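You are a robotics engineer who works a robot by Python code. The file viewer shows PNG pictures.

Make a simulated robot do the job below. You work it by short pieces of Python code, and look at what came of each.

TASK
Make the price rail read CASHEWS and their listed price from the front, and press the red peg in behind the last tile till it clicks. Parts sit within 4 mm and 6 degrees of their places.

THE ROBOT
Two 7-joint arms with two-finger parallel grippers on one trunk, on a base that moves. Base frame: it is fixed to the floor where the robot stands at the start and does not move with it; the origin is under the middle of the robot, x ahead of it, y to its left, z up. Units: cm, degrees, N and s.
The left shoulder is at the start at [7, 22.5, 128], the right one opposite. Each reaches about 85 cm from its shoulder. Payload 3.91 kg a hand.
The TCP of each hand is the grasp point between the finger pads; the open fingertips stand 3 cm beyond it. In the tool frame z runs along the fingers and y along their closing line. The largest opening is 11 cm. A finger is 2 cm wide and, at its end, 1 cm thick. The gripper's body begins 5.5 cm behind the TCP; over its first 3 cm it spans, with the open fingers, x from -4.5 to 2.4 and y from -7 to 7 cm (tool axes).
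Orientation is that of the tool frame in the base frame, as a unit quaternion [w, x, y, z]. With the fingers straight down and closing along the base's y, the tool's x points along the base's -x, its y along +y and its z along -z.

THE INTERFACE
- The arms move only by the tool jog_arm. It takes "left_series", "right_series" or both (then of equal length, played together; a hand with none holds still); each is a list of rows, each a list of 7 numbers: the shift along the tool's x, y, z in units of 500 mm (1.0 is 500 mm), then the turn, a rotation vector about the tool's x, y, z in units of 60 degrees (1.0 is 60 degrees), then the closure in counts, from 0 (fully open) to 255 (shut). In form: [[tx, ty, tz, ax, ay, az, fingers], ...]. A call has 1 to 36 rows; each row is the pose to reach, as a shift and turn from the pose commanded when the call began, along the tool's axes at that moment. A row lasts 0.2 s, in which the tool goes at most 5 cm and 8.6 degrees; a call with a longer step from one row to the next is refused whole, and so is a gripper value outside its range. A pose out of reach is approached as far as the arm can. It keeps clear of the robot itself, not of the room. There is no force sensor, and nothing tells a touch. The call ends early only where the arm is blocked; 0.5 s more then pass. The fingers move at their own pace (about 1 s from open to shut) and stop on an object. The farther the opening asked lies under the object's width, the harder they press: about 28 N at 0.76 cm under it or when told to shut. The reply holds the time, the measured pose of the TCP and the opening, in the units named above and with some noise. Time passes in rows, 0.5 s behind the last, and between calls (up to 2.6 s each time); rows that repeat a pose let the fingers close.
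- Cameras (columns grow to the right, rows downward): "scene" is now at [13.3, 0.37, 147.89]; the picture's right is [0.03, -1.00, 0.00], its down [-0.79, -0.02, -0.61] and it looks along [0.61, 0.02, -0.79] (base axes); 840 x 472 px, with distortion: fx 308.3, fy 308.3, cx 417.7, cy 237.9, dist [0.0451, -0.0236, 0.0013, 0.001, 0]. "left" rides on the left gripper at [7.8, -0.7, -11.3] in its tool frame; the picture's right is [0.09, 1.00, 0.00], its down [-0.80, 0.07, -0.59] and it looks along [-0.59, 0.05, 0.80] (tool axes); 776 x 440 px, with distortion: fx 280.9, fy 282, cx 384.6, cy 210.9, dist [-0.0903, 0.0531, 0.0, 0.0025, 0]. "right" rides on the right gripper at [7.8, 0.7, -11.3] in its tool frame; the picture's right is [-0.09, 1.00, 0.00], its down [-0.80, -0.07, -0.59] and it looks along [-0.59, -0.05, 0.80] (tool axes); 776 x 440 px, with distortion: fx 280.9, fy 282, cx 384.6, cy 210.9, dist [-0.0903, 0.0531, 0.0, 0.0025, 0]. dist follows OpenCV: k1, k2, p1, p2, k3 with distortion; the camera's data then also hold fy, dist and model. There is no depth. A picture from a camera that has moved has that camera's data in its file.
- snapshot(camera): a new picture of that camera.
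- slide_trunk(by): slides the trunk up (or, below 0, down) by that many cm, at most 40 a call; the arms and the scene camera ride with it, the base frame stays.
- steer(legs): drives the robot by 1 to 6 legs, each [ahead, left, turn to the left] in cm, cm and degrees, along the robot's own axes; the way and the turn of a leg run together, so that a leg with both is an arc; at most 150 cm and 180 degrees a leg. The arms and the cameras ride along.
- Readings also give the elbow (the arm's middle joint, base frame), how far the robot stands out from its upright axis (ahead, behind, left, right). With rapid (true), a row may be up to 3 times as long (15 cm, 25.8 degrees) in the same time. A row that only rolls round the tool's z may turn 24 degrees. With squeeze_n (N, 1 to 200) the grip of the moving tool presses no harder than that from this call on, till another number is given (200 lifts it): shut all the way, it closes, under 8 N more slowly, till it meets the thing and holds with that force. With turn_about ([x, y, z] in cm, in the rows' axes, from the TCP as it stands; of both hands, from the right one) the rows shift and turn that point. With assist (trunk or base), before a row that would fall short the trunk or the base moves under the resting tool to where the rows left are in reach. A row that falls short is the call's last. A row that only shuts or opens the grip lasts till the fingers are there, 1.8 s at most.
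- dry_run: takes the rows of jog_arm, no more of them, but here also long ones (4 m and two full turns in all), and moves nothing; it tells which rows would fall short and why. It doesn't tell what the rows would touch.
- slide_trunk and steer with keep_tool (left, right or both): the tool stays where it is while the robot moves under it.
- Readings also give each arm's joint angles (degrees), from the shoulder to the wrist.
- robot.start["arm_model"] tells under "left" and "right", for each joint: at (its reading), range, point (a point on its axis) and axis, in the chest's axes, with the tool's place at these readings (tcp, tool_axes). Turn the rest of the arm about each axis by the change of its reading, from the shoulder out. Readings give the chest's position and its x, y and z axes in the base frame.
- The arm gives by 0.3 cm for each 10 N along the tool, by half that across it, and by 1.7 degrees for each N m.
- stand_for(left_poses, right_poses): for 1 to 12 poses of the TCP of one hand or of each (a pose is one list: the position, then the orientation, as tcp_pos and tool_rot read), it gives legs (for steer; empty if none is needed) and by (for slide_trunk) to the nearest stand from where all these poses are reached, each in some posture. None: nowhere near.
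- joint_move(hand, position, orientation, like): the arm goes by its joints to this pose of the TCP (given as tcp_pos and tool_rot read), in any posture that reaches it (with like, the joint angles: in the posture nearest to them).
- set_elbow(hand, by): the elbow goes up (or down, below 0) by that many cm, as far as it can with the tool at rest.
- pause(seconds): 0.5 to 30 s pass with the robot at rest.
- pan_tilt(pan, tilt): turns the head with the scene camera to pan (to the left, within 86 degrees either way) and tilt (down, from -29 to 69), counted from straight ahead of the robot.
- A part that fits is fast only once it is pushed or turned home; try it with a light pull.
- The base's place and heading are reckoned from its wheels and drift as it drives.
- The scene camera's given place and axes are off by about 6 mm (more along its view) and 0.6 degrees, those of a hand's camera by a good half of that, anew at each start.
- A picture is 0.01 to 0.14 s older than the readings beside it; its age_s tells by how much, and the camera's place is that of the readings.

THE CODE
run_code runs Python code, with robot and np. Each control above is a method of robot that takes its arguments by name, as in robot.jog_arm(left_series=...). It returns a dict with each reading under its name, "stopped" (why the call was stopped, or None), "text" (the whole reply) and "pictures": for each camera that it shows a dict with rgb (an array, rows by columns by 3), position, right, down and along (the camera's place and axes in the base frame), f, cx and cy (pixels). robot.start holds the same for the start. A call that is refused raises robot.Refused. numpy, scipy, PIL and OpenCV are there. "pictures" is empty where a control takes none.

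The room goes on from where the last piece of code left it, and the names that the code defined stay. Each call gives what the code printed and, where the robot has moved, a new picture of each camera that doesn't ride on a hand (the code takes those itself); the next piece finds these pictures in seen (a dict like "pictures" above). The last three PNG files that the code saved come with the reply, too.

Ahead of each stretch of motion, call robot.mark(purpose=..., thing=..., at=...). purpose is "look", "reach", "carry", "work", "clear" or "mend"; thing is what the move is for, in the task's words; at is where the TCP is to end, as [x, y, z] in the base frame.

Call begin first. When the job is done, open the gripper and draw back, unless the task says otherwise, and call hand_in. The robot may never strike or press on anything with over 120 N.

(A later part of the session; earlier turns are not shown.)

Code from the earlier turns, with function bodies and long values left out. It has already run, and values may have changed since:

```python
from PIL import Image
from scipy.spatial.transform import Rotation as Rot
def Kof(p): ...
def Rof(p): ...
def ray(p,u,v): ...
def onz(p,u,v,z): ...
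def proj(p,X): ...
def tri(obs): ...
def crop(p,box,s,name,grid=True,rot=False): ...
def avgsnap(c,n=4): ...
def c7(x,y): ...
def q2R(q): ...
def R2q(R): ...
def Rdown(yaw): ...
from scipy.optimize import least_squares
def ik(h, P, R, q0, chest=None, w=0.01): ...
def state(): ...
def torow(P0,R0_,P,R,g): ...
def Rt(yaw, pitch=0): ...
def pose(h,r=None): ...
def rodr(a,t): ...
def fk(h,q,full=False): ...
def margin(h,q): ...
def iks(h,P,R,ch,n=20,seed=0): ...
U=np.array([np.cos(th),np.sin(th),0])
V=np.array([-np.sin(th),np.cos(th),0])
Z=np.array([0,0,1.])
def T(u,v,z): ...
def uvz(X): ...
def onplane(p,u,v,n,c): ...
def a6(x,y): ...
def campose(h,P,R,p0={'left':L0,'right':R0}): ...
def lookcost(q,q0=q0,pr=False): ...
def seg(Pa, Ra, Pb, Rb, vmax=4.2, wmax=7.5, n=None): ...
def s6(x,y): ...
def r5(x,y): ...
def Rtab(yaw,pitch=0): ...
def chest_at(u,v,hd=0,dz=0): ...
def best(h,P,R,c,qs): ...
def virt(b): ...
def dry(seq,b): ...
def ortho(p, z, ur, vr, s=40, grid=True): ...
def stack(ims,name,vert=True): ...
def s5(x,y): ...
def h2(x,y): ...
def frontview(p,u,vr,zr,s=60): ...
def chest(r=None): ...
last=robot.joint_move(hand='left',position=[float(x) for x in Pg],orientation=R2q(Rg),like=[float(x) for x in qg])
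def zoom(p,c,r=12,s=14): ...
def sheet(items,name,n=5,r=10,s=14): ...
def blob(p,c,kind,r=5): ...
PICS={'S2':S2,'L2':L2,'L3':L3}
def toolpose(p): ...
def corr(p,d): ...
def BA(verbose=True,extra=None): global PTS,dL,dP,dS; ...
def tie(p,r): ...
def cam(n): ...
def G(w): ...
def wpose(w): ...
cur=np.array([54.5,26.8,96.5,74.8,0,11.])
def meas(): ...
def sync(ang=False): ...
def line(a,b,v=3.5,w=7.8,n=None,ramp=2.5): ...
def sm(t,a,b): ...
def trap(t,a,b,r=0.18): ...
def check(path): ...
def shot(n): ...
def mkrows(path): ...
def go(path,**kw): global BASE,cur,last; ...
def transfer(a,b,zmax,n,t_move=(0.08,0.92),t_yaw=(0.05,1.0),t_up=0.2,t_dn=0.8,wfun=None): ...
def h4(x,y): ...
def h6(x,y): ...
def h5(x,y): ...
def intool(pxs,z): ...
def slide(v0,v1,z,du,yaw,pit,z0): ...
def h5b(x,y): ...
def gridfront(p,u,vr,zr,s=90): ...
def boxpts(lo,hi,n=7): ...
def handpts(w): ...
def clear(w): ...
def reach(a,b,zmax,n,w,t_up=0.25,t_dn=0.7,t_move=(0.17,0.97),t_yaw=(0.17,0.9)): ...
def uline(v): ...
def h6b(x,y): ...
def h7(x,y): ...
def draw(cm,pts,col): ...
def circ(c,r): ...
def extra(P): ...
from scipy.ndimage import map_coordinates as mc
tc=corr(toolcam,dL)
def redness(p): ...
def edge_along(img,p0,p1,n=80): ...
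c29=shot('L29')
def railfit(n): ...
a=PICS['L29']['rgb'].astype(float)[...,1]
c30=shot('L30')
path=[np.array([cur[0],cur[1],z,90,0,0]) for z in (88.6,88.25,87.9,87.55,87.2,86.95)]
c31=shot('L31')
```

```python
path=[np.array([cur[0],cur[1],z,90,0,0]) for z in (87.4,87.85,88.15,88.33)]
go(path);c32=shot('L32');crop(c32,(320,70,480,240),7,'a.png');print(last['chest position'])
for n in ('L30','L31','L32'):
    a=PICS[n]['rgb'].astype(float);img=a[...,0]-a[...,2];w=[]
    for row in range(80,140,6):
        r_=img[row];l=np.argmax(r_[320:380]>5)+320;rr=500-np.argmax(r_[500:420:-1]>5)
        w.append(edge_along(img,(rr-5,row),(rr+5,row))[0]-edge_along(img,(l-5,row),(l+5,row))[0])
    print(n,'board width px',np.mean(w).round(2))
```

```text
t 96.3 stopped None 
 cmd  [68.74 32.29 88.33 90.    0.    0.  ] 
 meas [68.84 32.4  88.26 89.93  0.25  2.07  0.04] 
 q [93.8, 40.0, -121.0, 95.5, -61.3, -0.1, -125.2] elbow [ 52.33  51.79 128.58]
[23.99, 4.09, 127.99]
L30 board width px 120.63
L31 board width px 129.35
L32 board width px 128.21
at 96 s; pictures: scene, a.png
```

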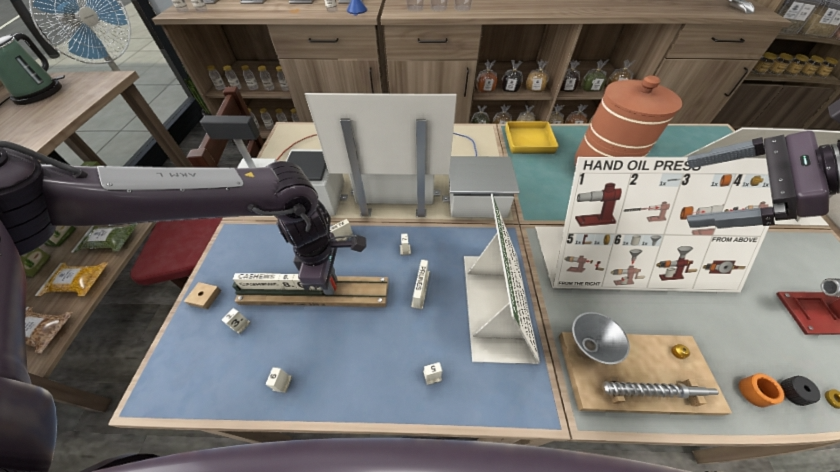

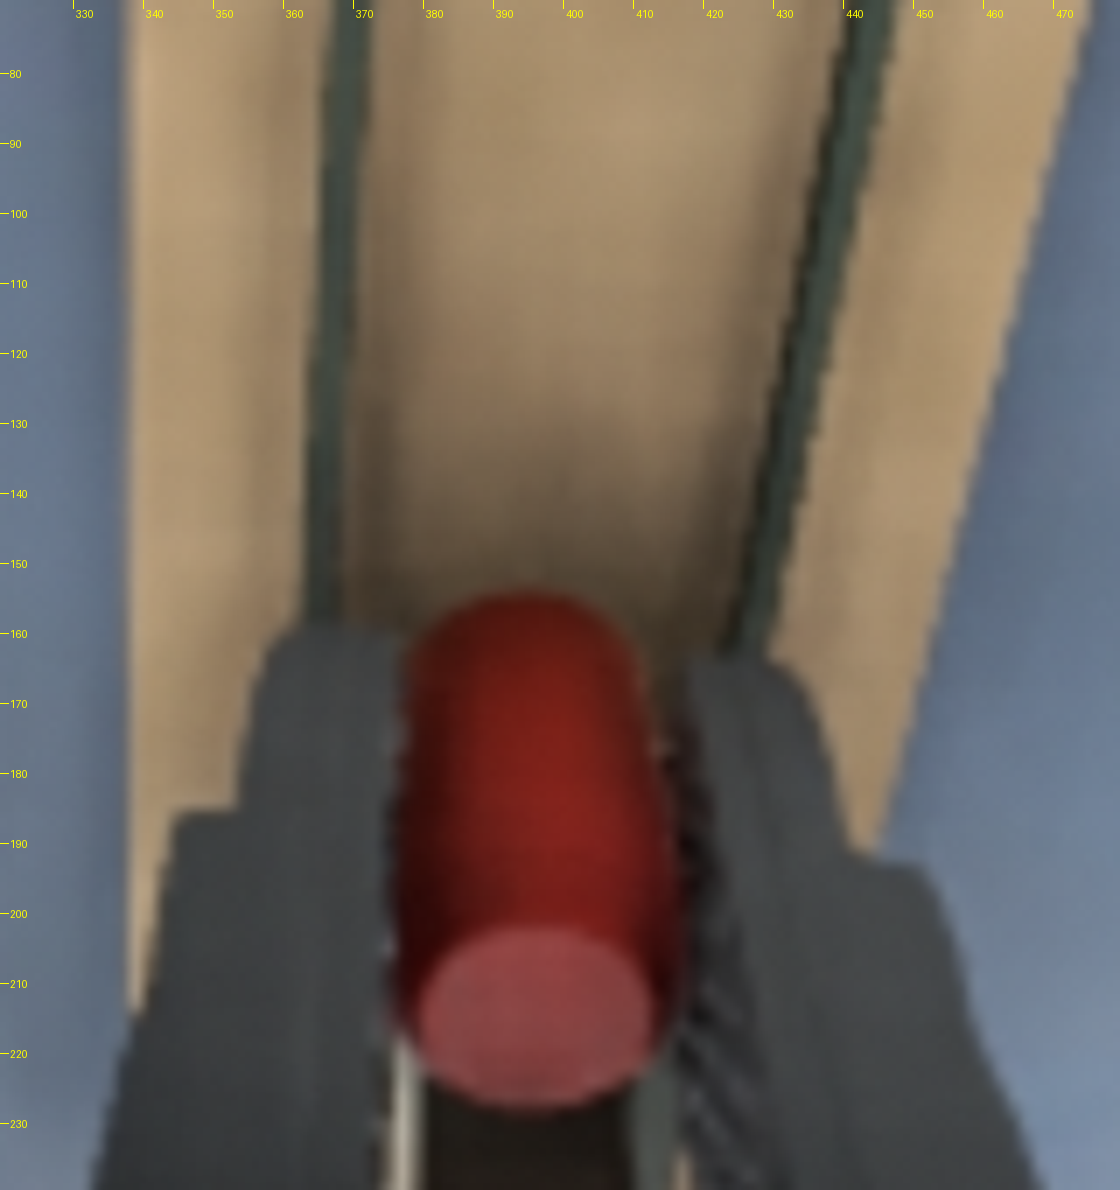

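```python
path=[np.array([cur[0],cur[1],z,90,0,0]) for z in (88.45,88.55)]
go(path);c33=shot('L33');print(last['chest position'])
def bw(n):
    a=PICS[n]['rgb'].astype(float);img=a[...,0]-a[...,2];w=[]
    for row in range(80,140,6):
        r_=img[row];l=np.argmax(r_[320:380]>5)+320;rr=500-np.argmax(r_[500:420:-1]>5)
        w.append(edge_along(img,(rr-5,row),(rr+5,row))[0]-edge_along(img,(l-5,row),(l+5,row))[0])
    print(n,'board width px',np.mean(w).round(2))
for n in ('L31','L32','L33'): bw(n)
crop(c33,(320,70,480,240),7,'a.png')
```

```text
t 97.1 stopped None 
 cmd  [68.74 32.29 88.55 90.    0.    0.  ] 
 meas [68.9  32.56 88.21 89.93  0.14  2.07 -0.18] 
 q [93.8, 40.0, -121.0, 95.3, -61.4, 0.2, -125.4] elbow [ 52.33  51.65 128.65]
[23.95, 4.08, 128.0]
L31 board width px 129.35
L32 board width px 128.21
L33 board width px 127.2
at 97 s; pictures: scene, a.png
```

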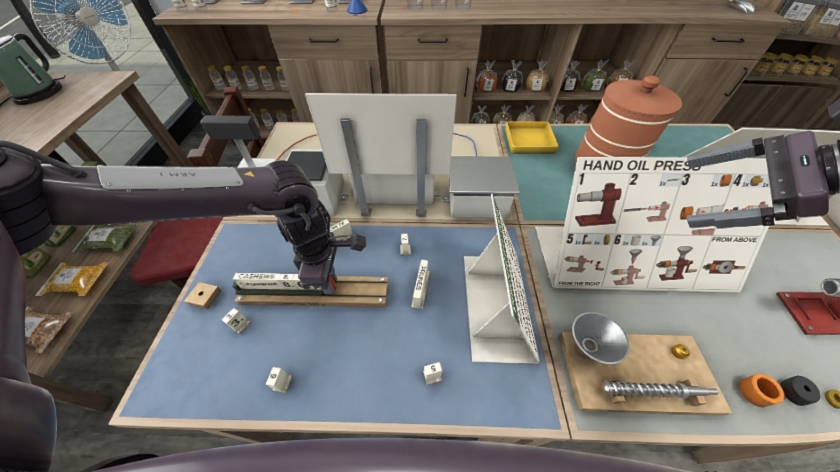

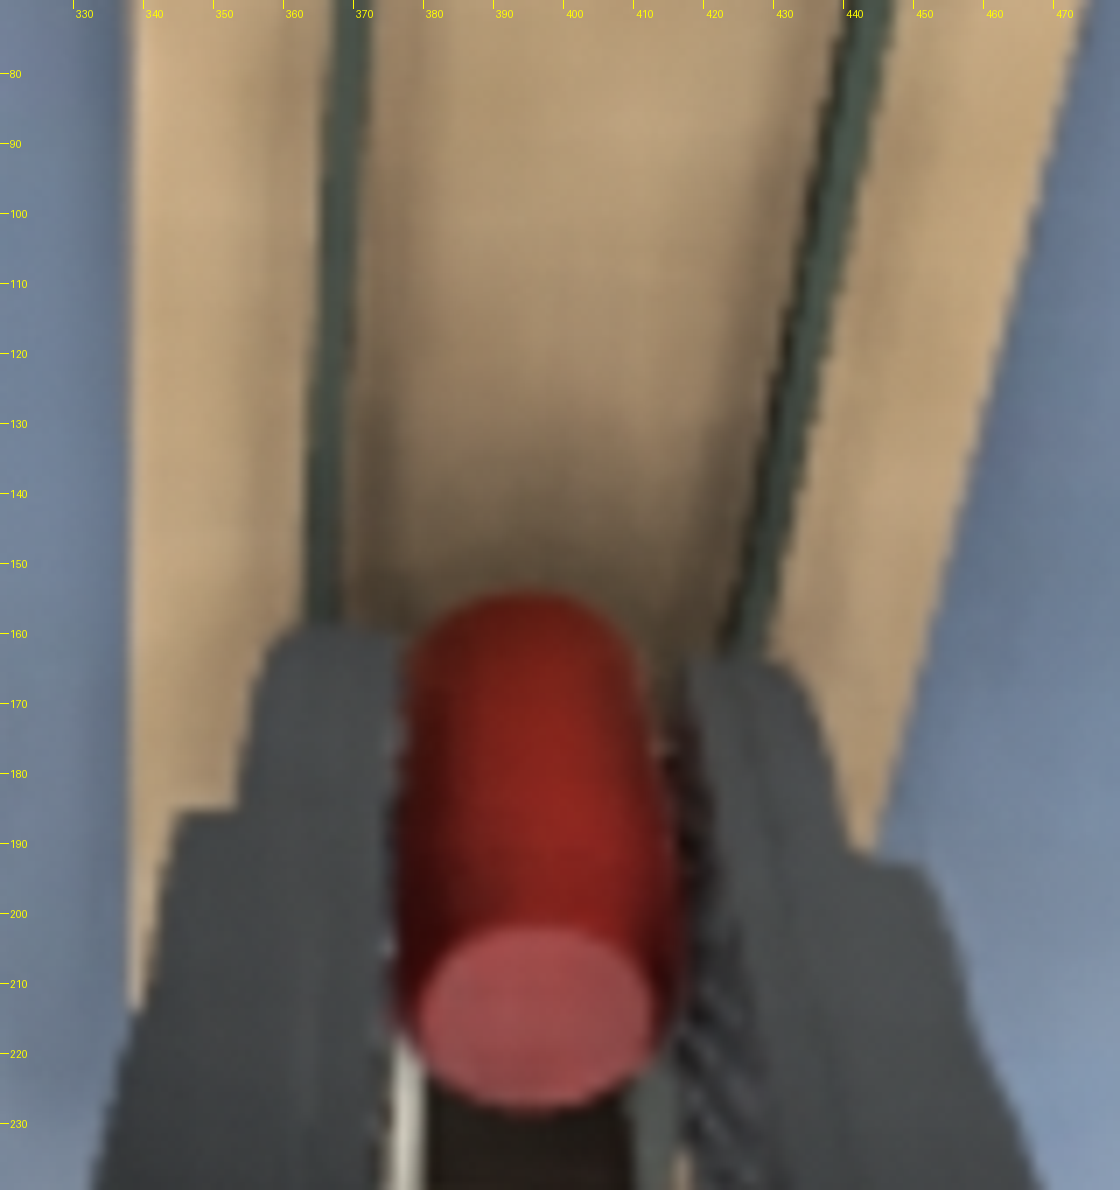

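```python
from scipy.ndimage import gaussian_filter as gf
def feat(n):
    a=PICS[n]['rgb'].astype(float);f=(a[...,0]-a[...,2])/a.sum(2);g=np.log(a.sum(2)+10);return gf(f,0.8),gf(g,0.8)-gf(g,5)
def align(n0,n1):
    c0=corr(PICS[n0],dL);P0,R0_=PICS[n0]['tool']
    g=np.array([[u,v] for u in np.arange(64.9,72.7,.06) for v in np.arange(23.5,30.3,.15)]);X=g[:,:1]*U+g[:,1:]*V+83.9*Z
    uv=proj(c0,X);m=(uv[:,1]>3)&(uv[:,1]<148);X=X[m];uv=uv[m];F0=feat(n0);F1=feat(n1)
    r0=[mc(f,[uv[:,1],uv[:,0]],order=1) for f in F0]
    pb=P0+R0_@[-.26,0,4.35]
    def res(x):
        Rr=Rot.from_rotvec(np.radians(x[3:6])).as_matrix();Xn=(X-pb-x[:3])@Rr+pb
        q=proj(c0,Xn);r1=[mc(f,[q[:,1],q[:,0]],order=1) for f in F1]
        return np.r_[(r1[0]*x[6]+x[7]-r0[0])*30,(r1[1]-r0[1])*8,x[:2]*30,x[3:6]*3]
    s=least_squares(res,[0,0,0,0,0,0,1,0],diff_step=None,x_scale=[.1,.1,.1,.2,.2,.2,.1,.1]);print(n0,n1,'peg foot moved (u,v,z)',uvz(s.x[:3]).round(3),'rot',uvz(s.x[3:6]).round(2))
for n in ('L30','L32','L33','L28'): align('L31',n)
```

```text
L31 L30 peg foot moved (u,v,z) [-0.01  0.03  1.08] rot [-0.44 -0.37  0.01]
L31 L32 peg foot moved (u,v,z) [-0.01  0.1   0.12] rot [-0.24  0.   -0.12]
L31 L33 peg foot moved (u,v,z) [-0.01 -0.01  0.24] rot [-0.24 -0.06 -0.13]
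L31 L28 peg foot moved (u,v,z) [-0.08 -0.08  1.5 ] rot [-0.41 -0.64 -0.16]
at 97 s; pictures: none, as the robot has not moved
```

```python
robot.mark(purpose='clear',thing='red peg',at=[float(x) for x in T(62,40,102)])
go([np.r_[cur[:5],4.5]]);c34=shot('L34');bw('L34');align('L31','L34');print(last['chest position'])
crop(c34,(320,70,480,240),7,'a.png')
for n in ('L31','L33','L34'):
    img=PICS[n]['rgb'].astype(float);f=img[...,0]-img[...,1]
    print(n,'foot edge row',edge_along(f,(394,149),(394,159))[1].round(2) if n!='L34' else edge_along(f,(394,145),(394,159))[1].round(2))
```

```text
t 98.1 stopped None 
 cmd  [68.74 32.29 88.55 90.    0.    4.5 ] 
 meas [68.91 32.36 88.69 89.93  0.14  4.49 -0.18] 
 q [94.2, 39.9, -120.8, 95.2, -61.9, 0.7, -125.3] elbow [ 52.3   51.54 128.47]
L34 board width px 123.13
L31 L34 peg foot moved (u,v,z) [0.04 0.07 0.74] rot [-0.3  -0.26 -0.16]
[23.81, 4.17, 128.14]
L31 foot edge row 154.55
L33 foot edge row 154.3
L34 foot edge row 153.98
at 98 s; pictures: scene, a.png
```

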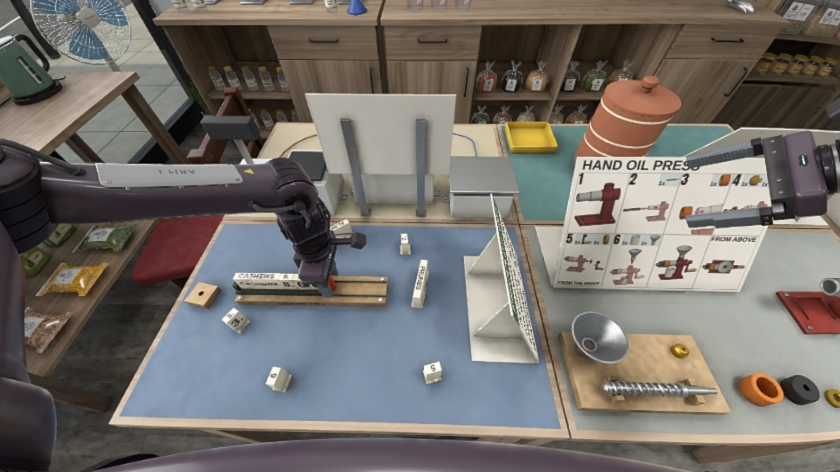

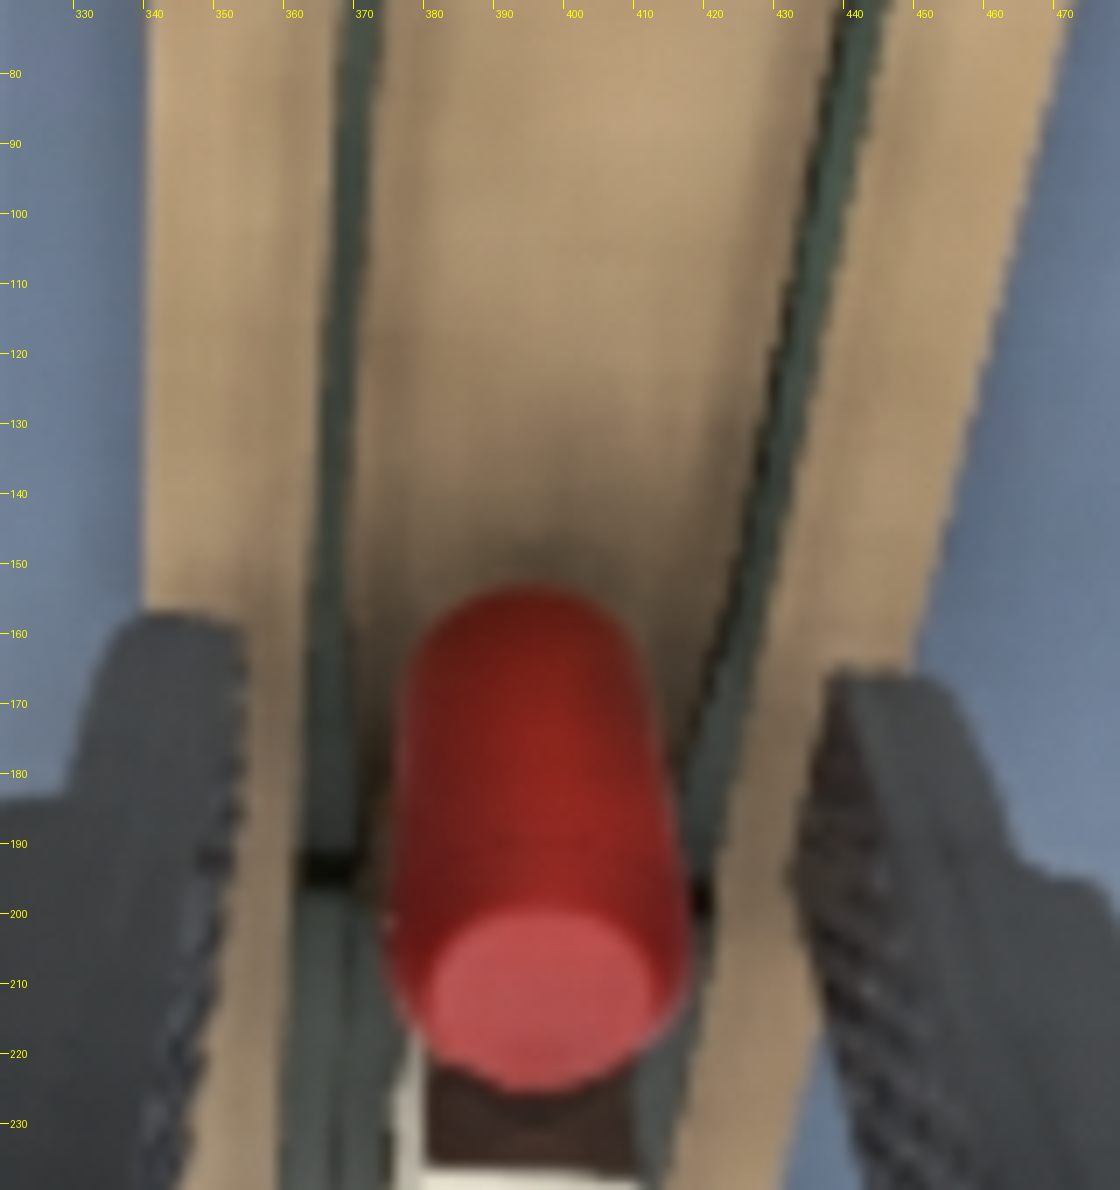

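```python
def topfit(n,c0,rad):
    img=PICS[n]['rgb'].astype(float)[...,1];pts=[]
    for ang in np.radians(np.arange(-100,101,10)):
        d=np.array([np.sin(ang)*rad[0],-np.cos(ang)*rad[1]]);u_=d/np.linalg.norm(d);pts.append(edge_along(img,np.array(c0)+d-2.7*u_,np.array(c0)+d+2.7*u_))
    for z in (87.9,88.2,88.5,88.8):
        Q=np.array([uvz(onz(cam(n),*q,z))[:2] for q in pts]);s=least_squares(lambda c:np.linalg.norm(Q-c[:2],axis=1)-c[2],[68.8,32.6,.8]);print(n,'top at',z,s.x.round(3))
def footfit(n,c0):
    a=PICS[n]['rgb'].astype(float);img=a[...,1];pts=[]
    for ang in np.radians(np.arange(-62,63,6)):
        d=np.array([np.sin(ang)*1.08,-np.cos(ang)]);pts.append(edge_along(img,np.array(c0)+d*12.3,np.array(c0)+d*19.3))
    for z in (83.85,84.15,84.45):
        Q=np.array([uvz(onz(cam(n),*q,z))[:2] for q in pts]);s=least_squares(lambda c:np.linalg.norm(Q-c[:2],axis=1)-c[2],[68.8,32.6,1]);print(n,'foot at',z,s.x.round(3))
topfit('L31',(395.6,214.3),(16.6,12.7));topfit('L34',(396.3,211.3),(15.9,12.4))
footfit('L31',(393.8,169.5));footfit('L34',(393.8,168.3))
c34=cam('L34');print('tile top edge',uvz(onz(c34,395,235.7,89.2)),'lip end foot',uvz(onz(c34,366,190.5,84.3)),uvz(onz(c34,366,196,84.85)))
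print('tile top edge L28',uvz(onz(cam('L28'),392,229.3,89.2)),'L30',uvz(onz(cam('L30'),394,229.6,89.2)))
stack([Image.fromarray(PICS[n]['rgb']).crop((355,135,435,250)).resize((560,805),Image.BICUBIC) for n in ('L31','L33','L34')],'a.png',False)
```

```text
L31 top at 87.9 [68.73 32.88  0.79]
L31 top at 88.2 [68.76 32.65  0.77]
L31 top at 88.5 [68.8  32.42  0.75]
L31 top at 88.8 [68.83 32.2   0.72]
L34 top at 87.9 [68.78 33.14  0.79]
L34 top at 88.2 [68.81 32.92  0.77]
L34 top at 88.5 [68.84 32.7   0.75]
L34 top at 88.8 [68.88 32.48  0.73]
L31 foot at 83.85 [68.78 32.55  1.02]
L31 foot at 84.15 [68.81 32.39  0.99]
L31 foot at 84.45 [68.83 32.23  0.97]
L34 foot at 83.85 [68.82 32.78  1.03]
L34 foot at 84.15 [68.84 32.62  1.01]
L34 foot at 84.45 [68.87 32.47  0.99]
tile top edge [68.84 33.62 89.2 ] lip end foot [70.5  34.26 84.3 ] [70.46 34.32 84.85]
tile top edge L28 [68.85 33.82 89.2 ] L30 [68.84 33.62 89.2 ]
at 98 s; pictures: a.png
```

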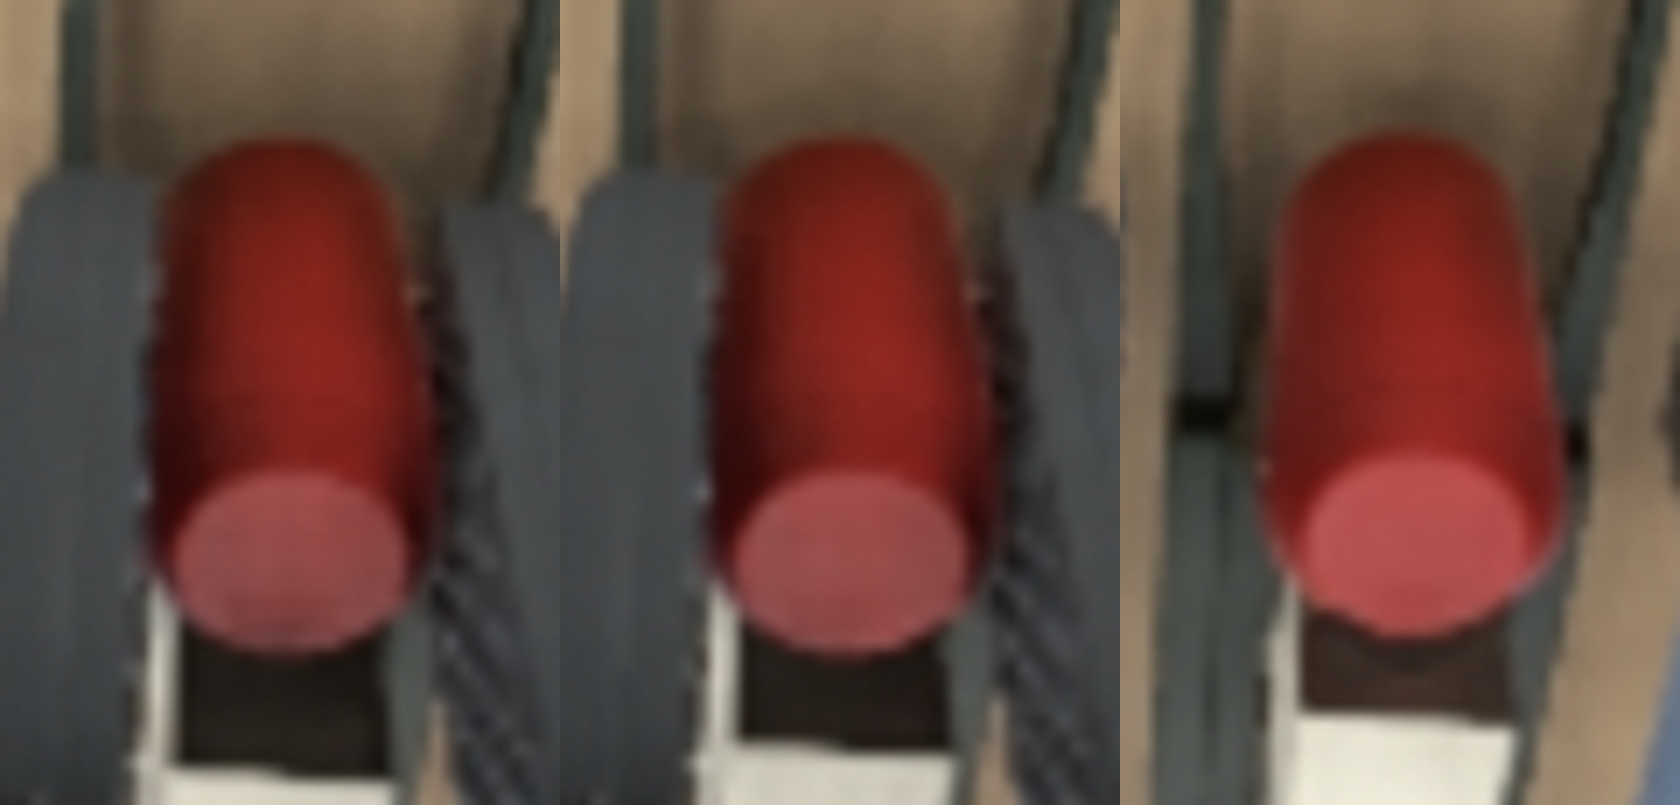

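```python
def rel(n,row_t,c_top,rad,c_foot):
    a=PICS[n]['rgb'].astype(float)[...,1];cm=cam(n)
    te=np.mean([uvz(onz(cm,*edge_along(a,(u,row_t+(u-394)*.05-3.5),(u,row_t+(u-394)*.05+3.5)),89.0))[1] for u in range(383,407,2)])
    pts=[]
    for ang in np.radians(np.arange(-100,101,10)):
        d=np.array([np.sin(ang)*rad[0],-np.cos(ang)*rad[1]]);u_=d/np.linalg.norm(d);pts.append(edge_along(a,np.array(c_top)+d-2.7*u_,np.array(c_top)+d+2.7*u_))
    Q=np.array([uvz(onz(cm,*q,88.2))[:2] for q in pts]);s=least_squares(lambda c:np.linalg.norm(Q-c[:2],axis=1)-c[2],[68.8,32.6,.8])
    print(n,'tile edge v',te.round(3),'peg top',s.x.round(3),'diff',(te-s.x[1]).round(3),'tcp',uvz(PICS[n]['tool'][0]))
rel('L31',245,(395.6,214.3),(16.6,12.7),0);rel('L32',243,(395.6,214.3),(16.6,12.7),0);rel('L33',241.5,(395.6,214.3),(16.6,12.7),0);rel('L34',237,(396.3,211.3),(15.9,12.4),0)
PICS['S34']=avgsnap('scene',10);crop(PICS['S34'],(300,255,360,305),16,'a.png')
```

```text
L31 tile edge v 33.896 peg top [68.76 32.65  0.77] diff 1.244 tcp [68.79 32.33 88.12]
L32 tile edge v 33.968 peg top [68.8  32.83  0.78] diff 1.14 tcp [68.84 32.4  88.26]
L33 tile edge v 33.962 peg top [68.86 32.94  0.77] diff 1.019 tcp [68.9  32.56 88.21]
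L34 tile edge v 33.89 peg top [68.81 32.92  0.77] diff 0.973 tcp [68.91 32.36 88.69]
at 98 s; pictures: a.png
```

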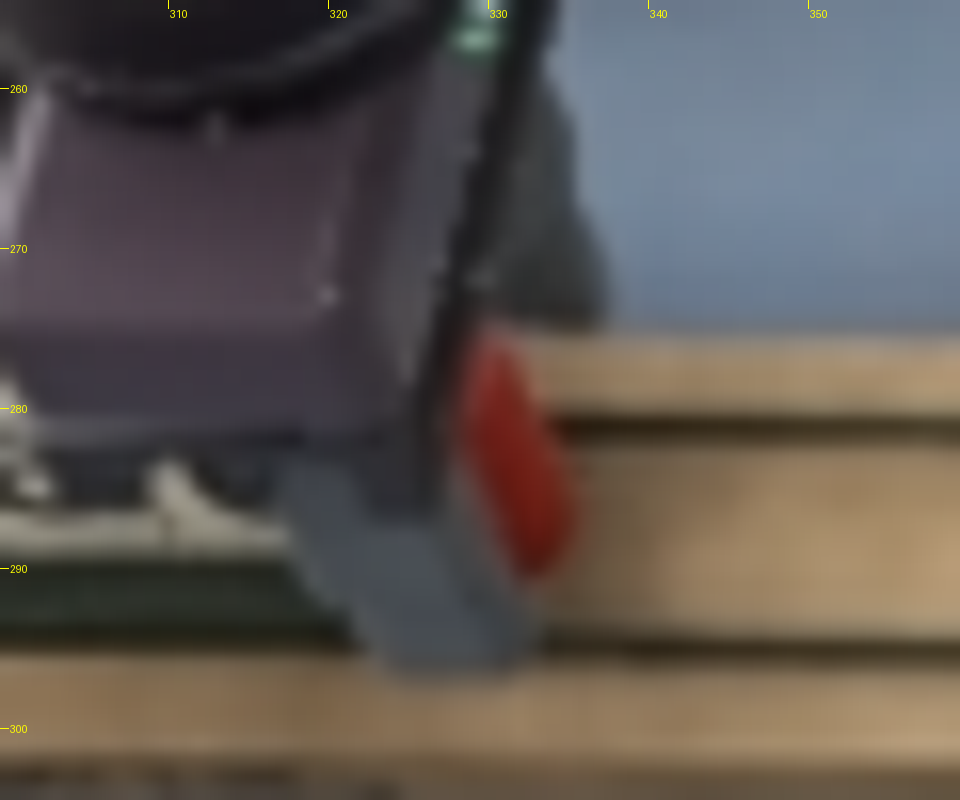

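```python
robot.mark(purpose='work',thing='red peg',at=[float(x) for x in T(68.82,32.36,88.35)])
u0,v0=68.70,32.29
go([np.array([u0,v0,88.55,90,0,0])]);shot('L35');bw('L35');rel('L35',237,(395.8,211.3),(15.9,12.4),0)
path=[np.array([u0,v0,z,90,0,0]) for z in (88.25,87.9,87.5,87.1,86.8,86.65)]
go(path);shot('L36');bw('L36');align('L31','L35');align('L31','L36');print(last['chest position'])
stack([Image.fromarray(PICS[n]['rgb']).crop((355,135,435,250)).resize((560,805),Image.BICUBIC) for n in ('L31','L35','L36')],'a.png',False)
```

```text
t 99.4 stopped None 
 cmd  [68.7  32.29 88.55 90.    0.    0.  ] 
 meas [68.86 32.28 88.74 90.09  0.2   2.02 -0.28] 
 q [94.7, 39.7, -121.2, 95.4, -61.8, 1.0, -125.0] elbow [ 52.05  51.53 128.69]
L35 board width px 122.82
L35 tile edge v 33.786 peg top [68.79 32.84  0.78] diff 0.947 tcp [68.86 32.28 88.74]
t 100.8 stopped None 
 cmd  [68.7  32.29 86.65 90.    0.    0.  ] 
 meas [68.82 32.29 88.14 89.93  0.3   2.12 -0.21] 
 q [93.5, 38.9, -121.3, 93.6, -61.0, 1.0, -125.8] elbow [ 52.44  51.41 128.48]
L36 board width px 127.41
L31 L35 peg foot moved (u,v,z) [-0.06  0.02  0.79] rot [-0.29 -0.06 -0.07]
L31 L36 peg foot moved (u,v,z) [-0.01 -0.04  0.22] rot [-0.11  0.03 -0.18]
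[23.34, 4.04, 128.13]
at 101 s; pictures: scene, a.png
```

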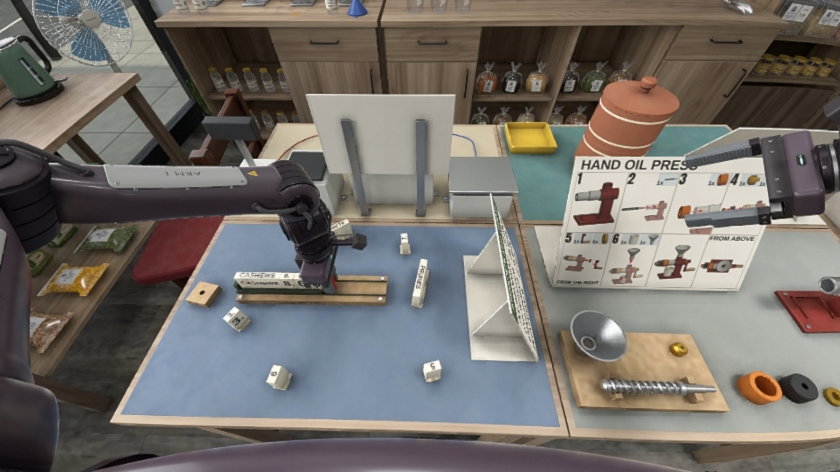

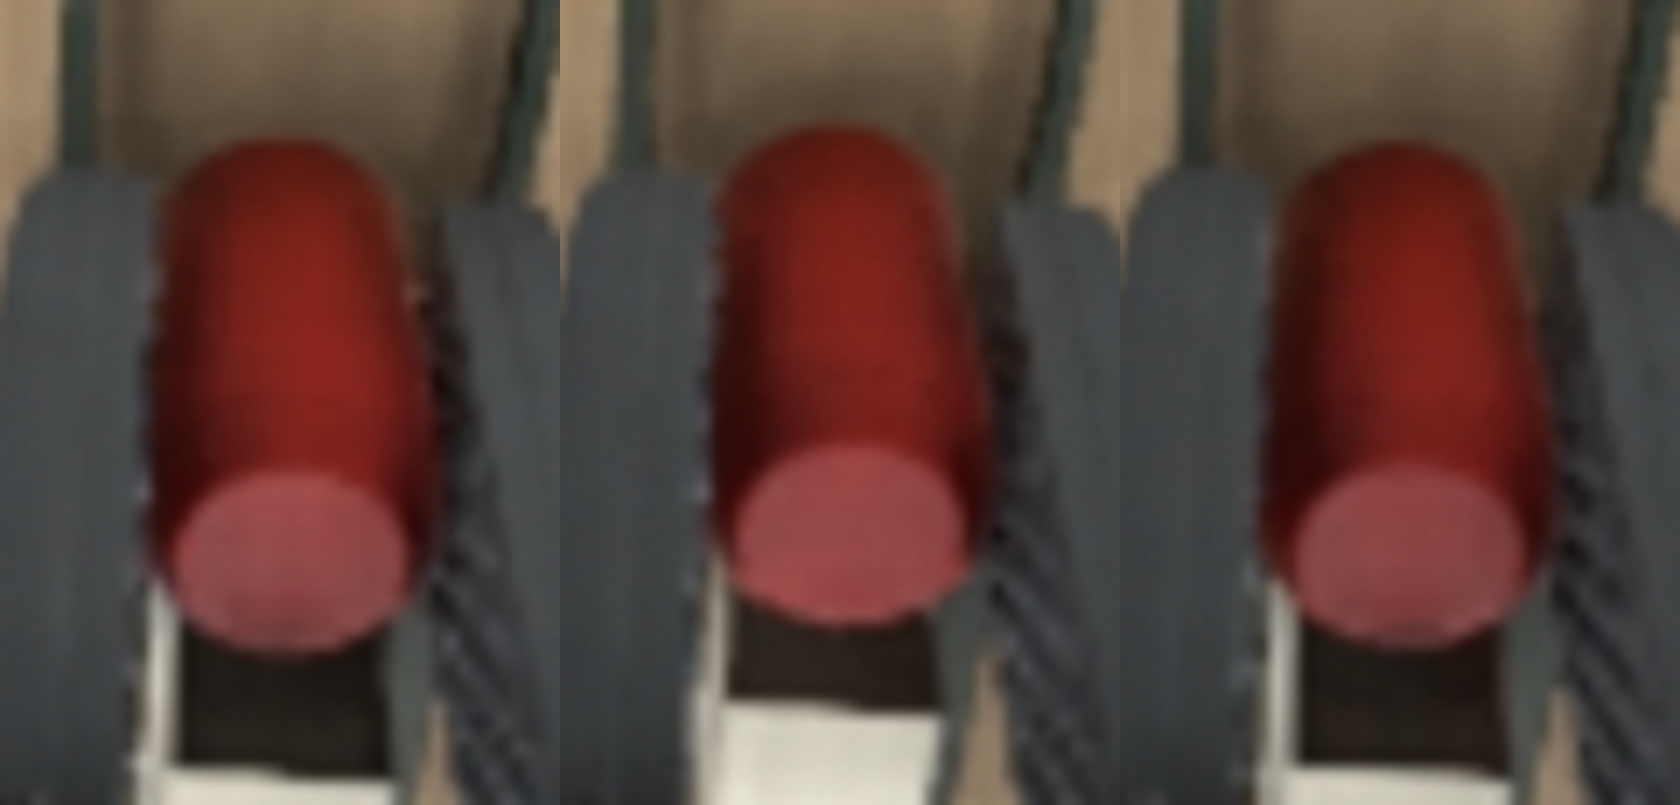

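```python
rel('L36',245,(395.9,213.3),(16.3,12.6),0)
path=[np.array([u0,v0,z,90,0,0]) for z in (87.2,87.7,88.05,88.25)]
go(path);shot('L37');bw('L37');align('L36','L37');align('L31','L37');rel('L37',244.5,(395.9,213.3),(16.3,12.6),0);print(last['chest position'])
stack([Image.fromarray(PICS[n]['rgb']).crop((355,135,435,250)).resize((560,805),Image.BICUBIC) for n in ('L31','L36','L37')],'a.png',False)
```

```text
L36 tile edge v 33.815 peg top [68.81 32.57  0.76] diff 1.248 tcp [68.82 32.29 88.14]
t 102.3 stopped None 
 cmd  [68.7  32.29 88.25 90.    0.    0.  ] 
 meas [68.83 32.32 88.16 89.93 -0.05  2.09 -0.32] 
 q [93.8, 39.8, -121.2, 94.9, -61.1, 0.7, -125.4] elbow [ 52.05  51.3  128.55]
L37 board width px 127.41
L36 L37 peg foot moved (u,v,z) [ 0.01 -0.04 -0.01] rot [-0.2   0.12  0.03]
L31 L37 peg foot moved (u,v,z) [ 0.   -0.03  0.21] rot [-0.35  0.11 -0.16]
L37 tile edge v 33.867 peg top [68.81 32.65  0.76] diff 1.218 tcp [68.83 32.32 88.16]
[23.82, 4.18, 128.01]
at 102 s; pictures: scene, a.png
```

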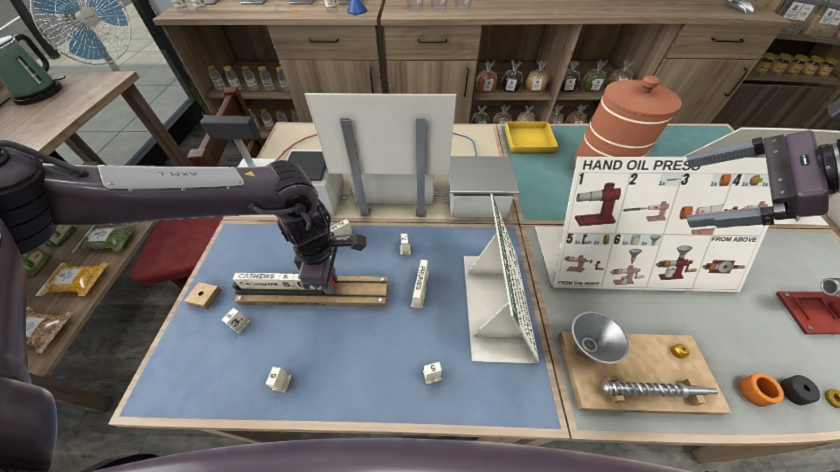

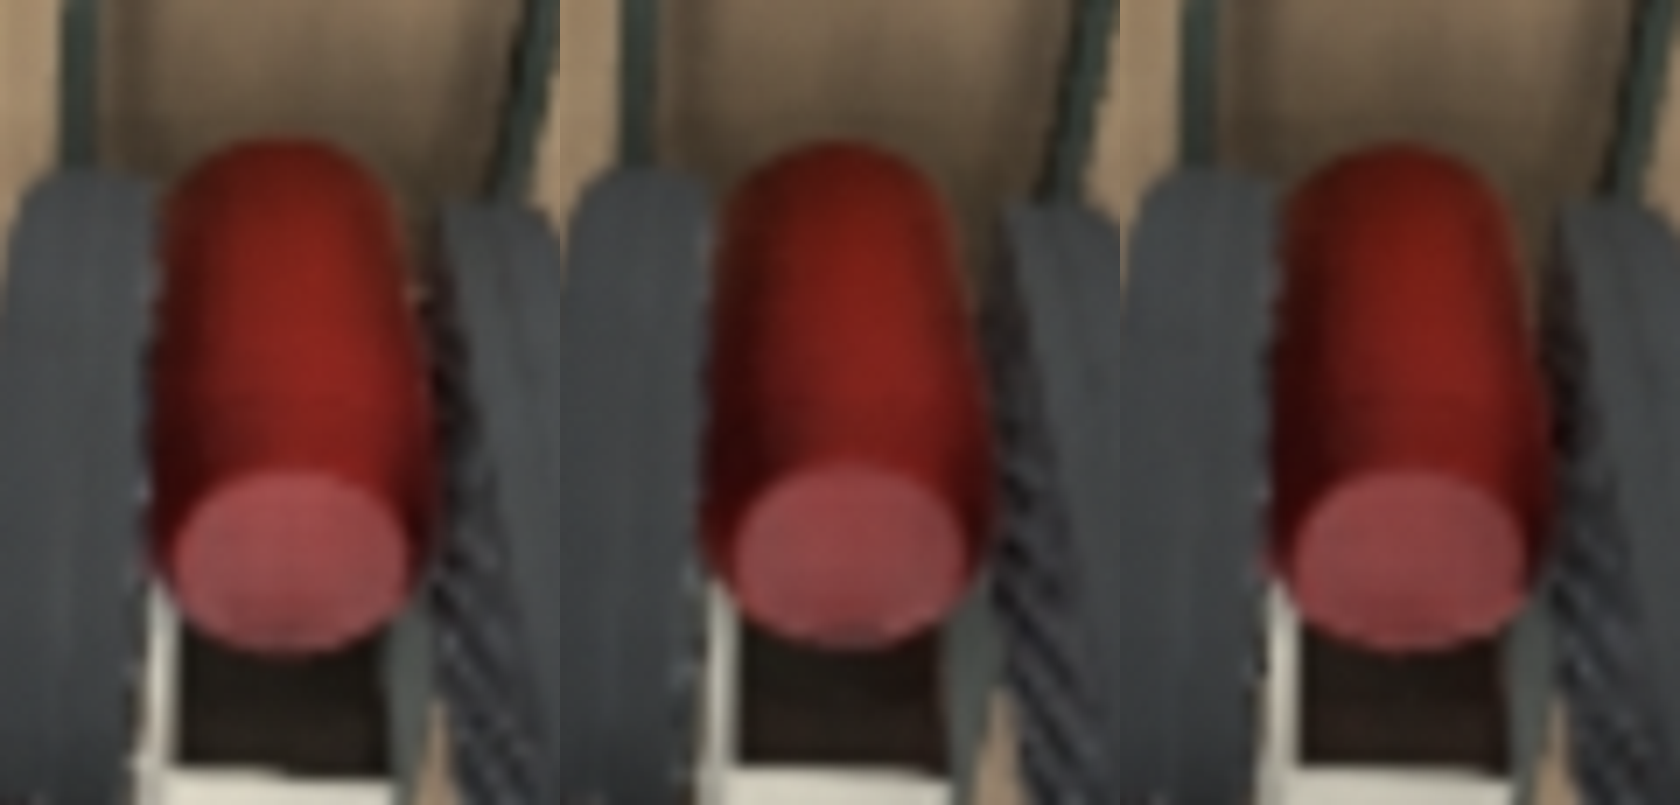

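```python
robot.mark(purpose='clear',thing='red peg',at=[float(x) for x in T(56,46,101)])
go([np.array([u0,v0,87.92,90,0,0]),np.array([u0,v0,87.92,90,0,4.5])]);shot('L38');bw('L38');align('L36','L38')
stack([Image.fromarray(PICS[n]['rgb']).crop((355,135,435,256)).resize((560,847),Image.BICUBIC) for n in ('L34','L37','L38')],'a.png',False)
rel('L38',246,(396,215),(16.5,12.7),0);footfit('L38',(393.8,170.3))
```

```text
t 104.3 stopped None 
 cmd  [68.7  32.29 87.92 90.    0.    4.5 ] 
 meas [68.92 32.37 87.9  89.93  0.02  4.48 -0.41] 
 q [93.5, 39.5, -121.3, 94.3, -60.9, 0.8, -125.7] elbow [ 52.34  51.49 128.49]
L38 board width px 129.39
L36 L38 peg foot moved (u,v,z) [ 0.    0.01 -0.26] rot [-0.47  0.25  0.11]
L38 tile edge v 33.841 peg top [68.92 32.61  0.74] diff 1.227 tcp [68.92 32.37 87.9 ]
L38 foot at 83.85 [68.9  32.56  1.  ]
L38 foot at 84.15 [68.92 32.4   0.98]
L38 foot at 84.45 [68.95 32.24  0.96]
at 104 s; pictures: scene, a.png
```

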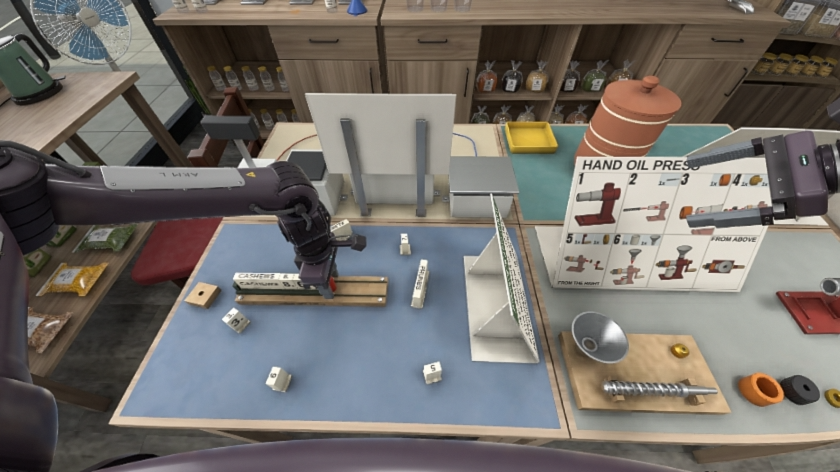

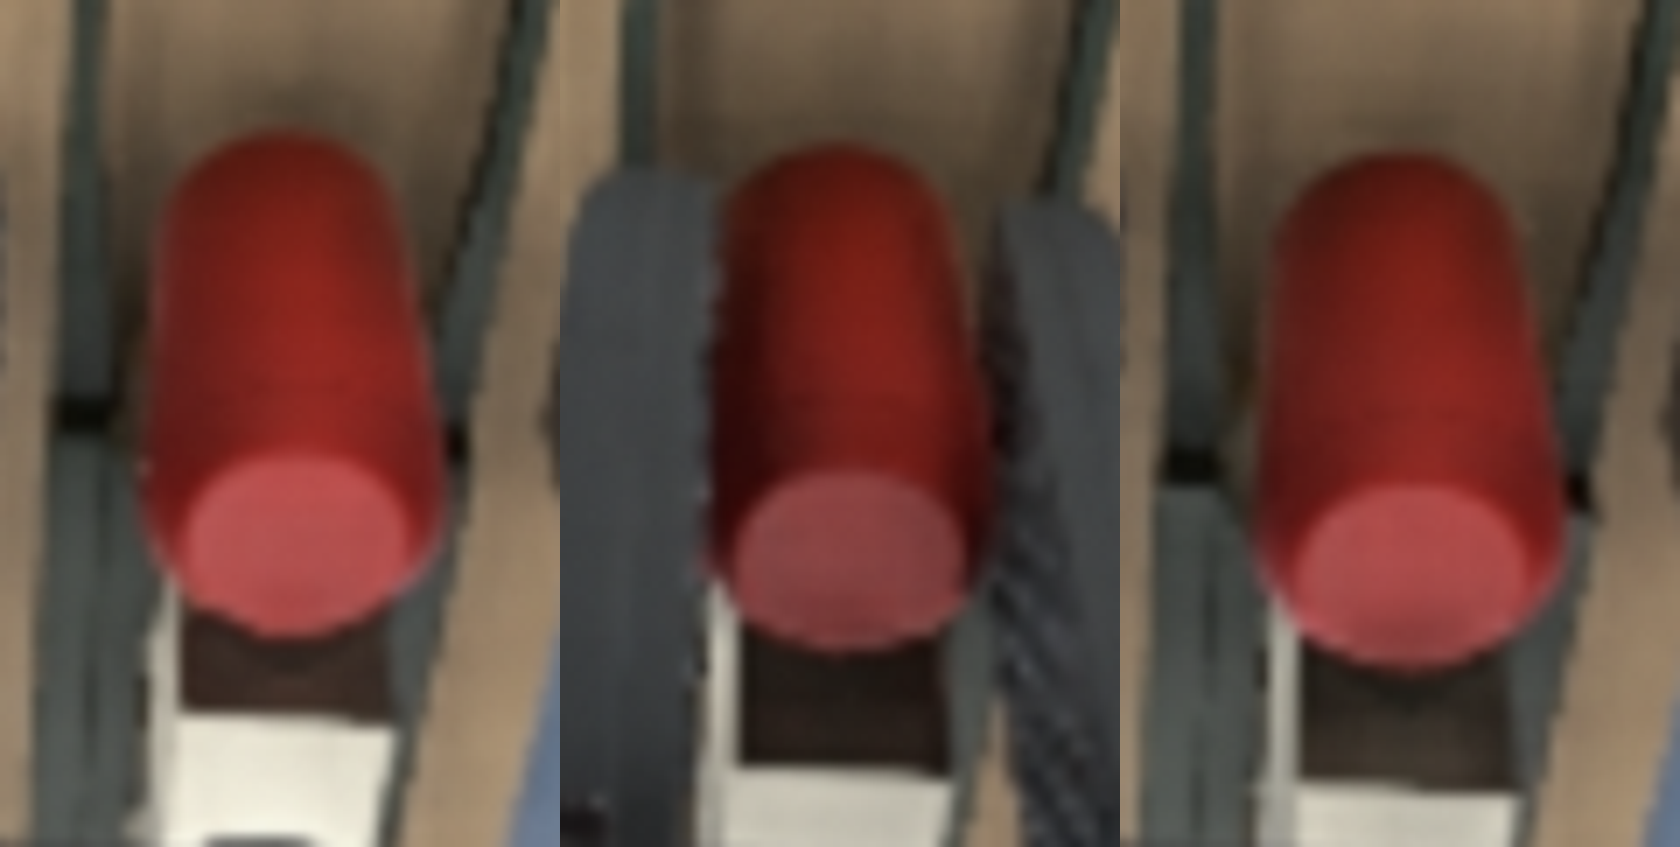

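```python
a=cur.copy();b=np.array([55,48,99,130,0,11.]);n=14;path=[]
for i in range(1,n+1):
    t=i/n;w=a.copy();s=sm(t,0.3,1.0);w[:2]=a[:2]+(b[:2]-a[:2])*s;w[3]=a[3]+(b[3]-a[3])*s
    w[2]=a[2]+(96-a[2])*sm(t,-0.02,0.42)+3*sm(t,0.35,0.9);w[5]=4.5 if t<0.35 else 11;path.append(w)
print(np.array(path)[:,:4].round(1).tolist())
robot.mark(purpose='clear',thing='red peg',at=[float(x) for x in T(*b[:3])])
if check(path):
    go(path);shot('L39');PICS['S39']=avgsnap('scene',10)
    crop(PICS['S39'],(215,255,405,320),8,'a.png');crop(cam('L39'),(0,0,776,440),2,'b.png')
    stack([ortho(cam('S2'),87.2,(42,86),(-8,66),20,False),ortho(cam('S39'),87.2,(42,86),(-8,66),20,False)],'c.png')
```

```text
[[68.7, 32.3, 88.8, 90.0], [68.7, 32.3, 90.4, 90.0], [68.7, 32.3, 92.4, 90.0], [68.7, 32.3, 94.2, 90.0], [68.4, 32.6, 95.6, 90.8], [67.5, 33.7, 96.2, 93.6], [66.0, 35.4, 96.5, 97.9], [64.1, 37.5, 97.1, 103.4], [62.1, 39.9, 97.6, 109.4], [60.0, 42.3, 98.2, 115.4], [58.1, 44.5, 98.7, 121.0], [56.5, 46.3, 98.9, 125.7], [55.4, 47.5, 99.0, 128.8], [55.0, 48.0, 99.0, 130.0]]
14 rows, max step [3.2 6.1] every row is in reach
t 107.5 stopped None 
 cmd  [ 55.  48.  99. 130.   0.  11.] 
 meas [ 55.19  48.11  99.05 129.77   0.32  11.    -0.35] 
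 q [112.8, 87.8, -119.0, 124.1, -84.5, -2.5, -104.1] elbow [ 31.43  63.74 128.71]
at 108 s; pictures: scene, a.png, b.png, c.png
```

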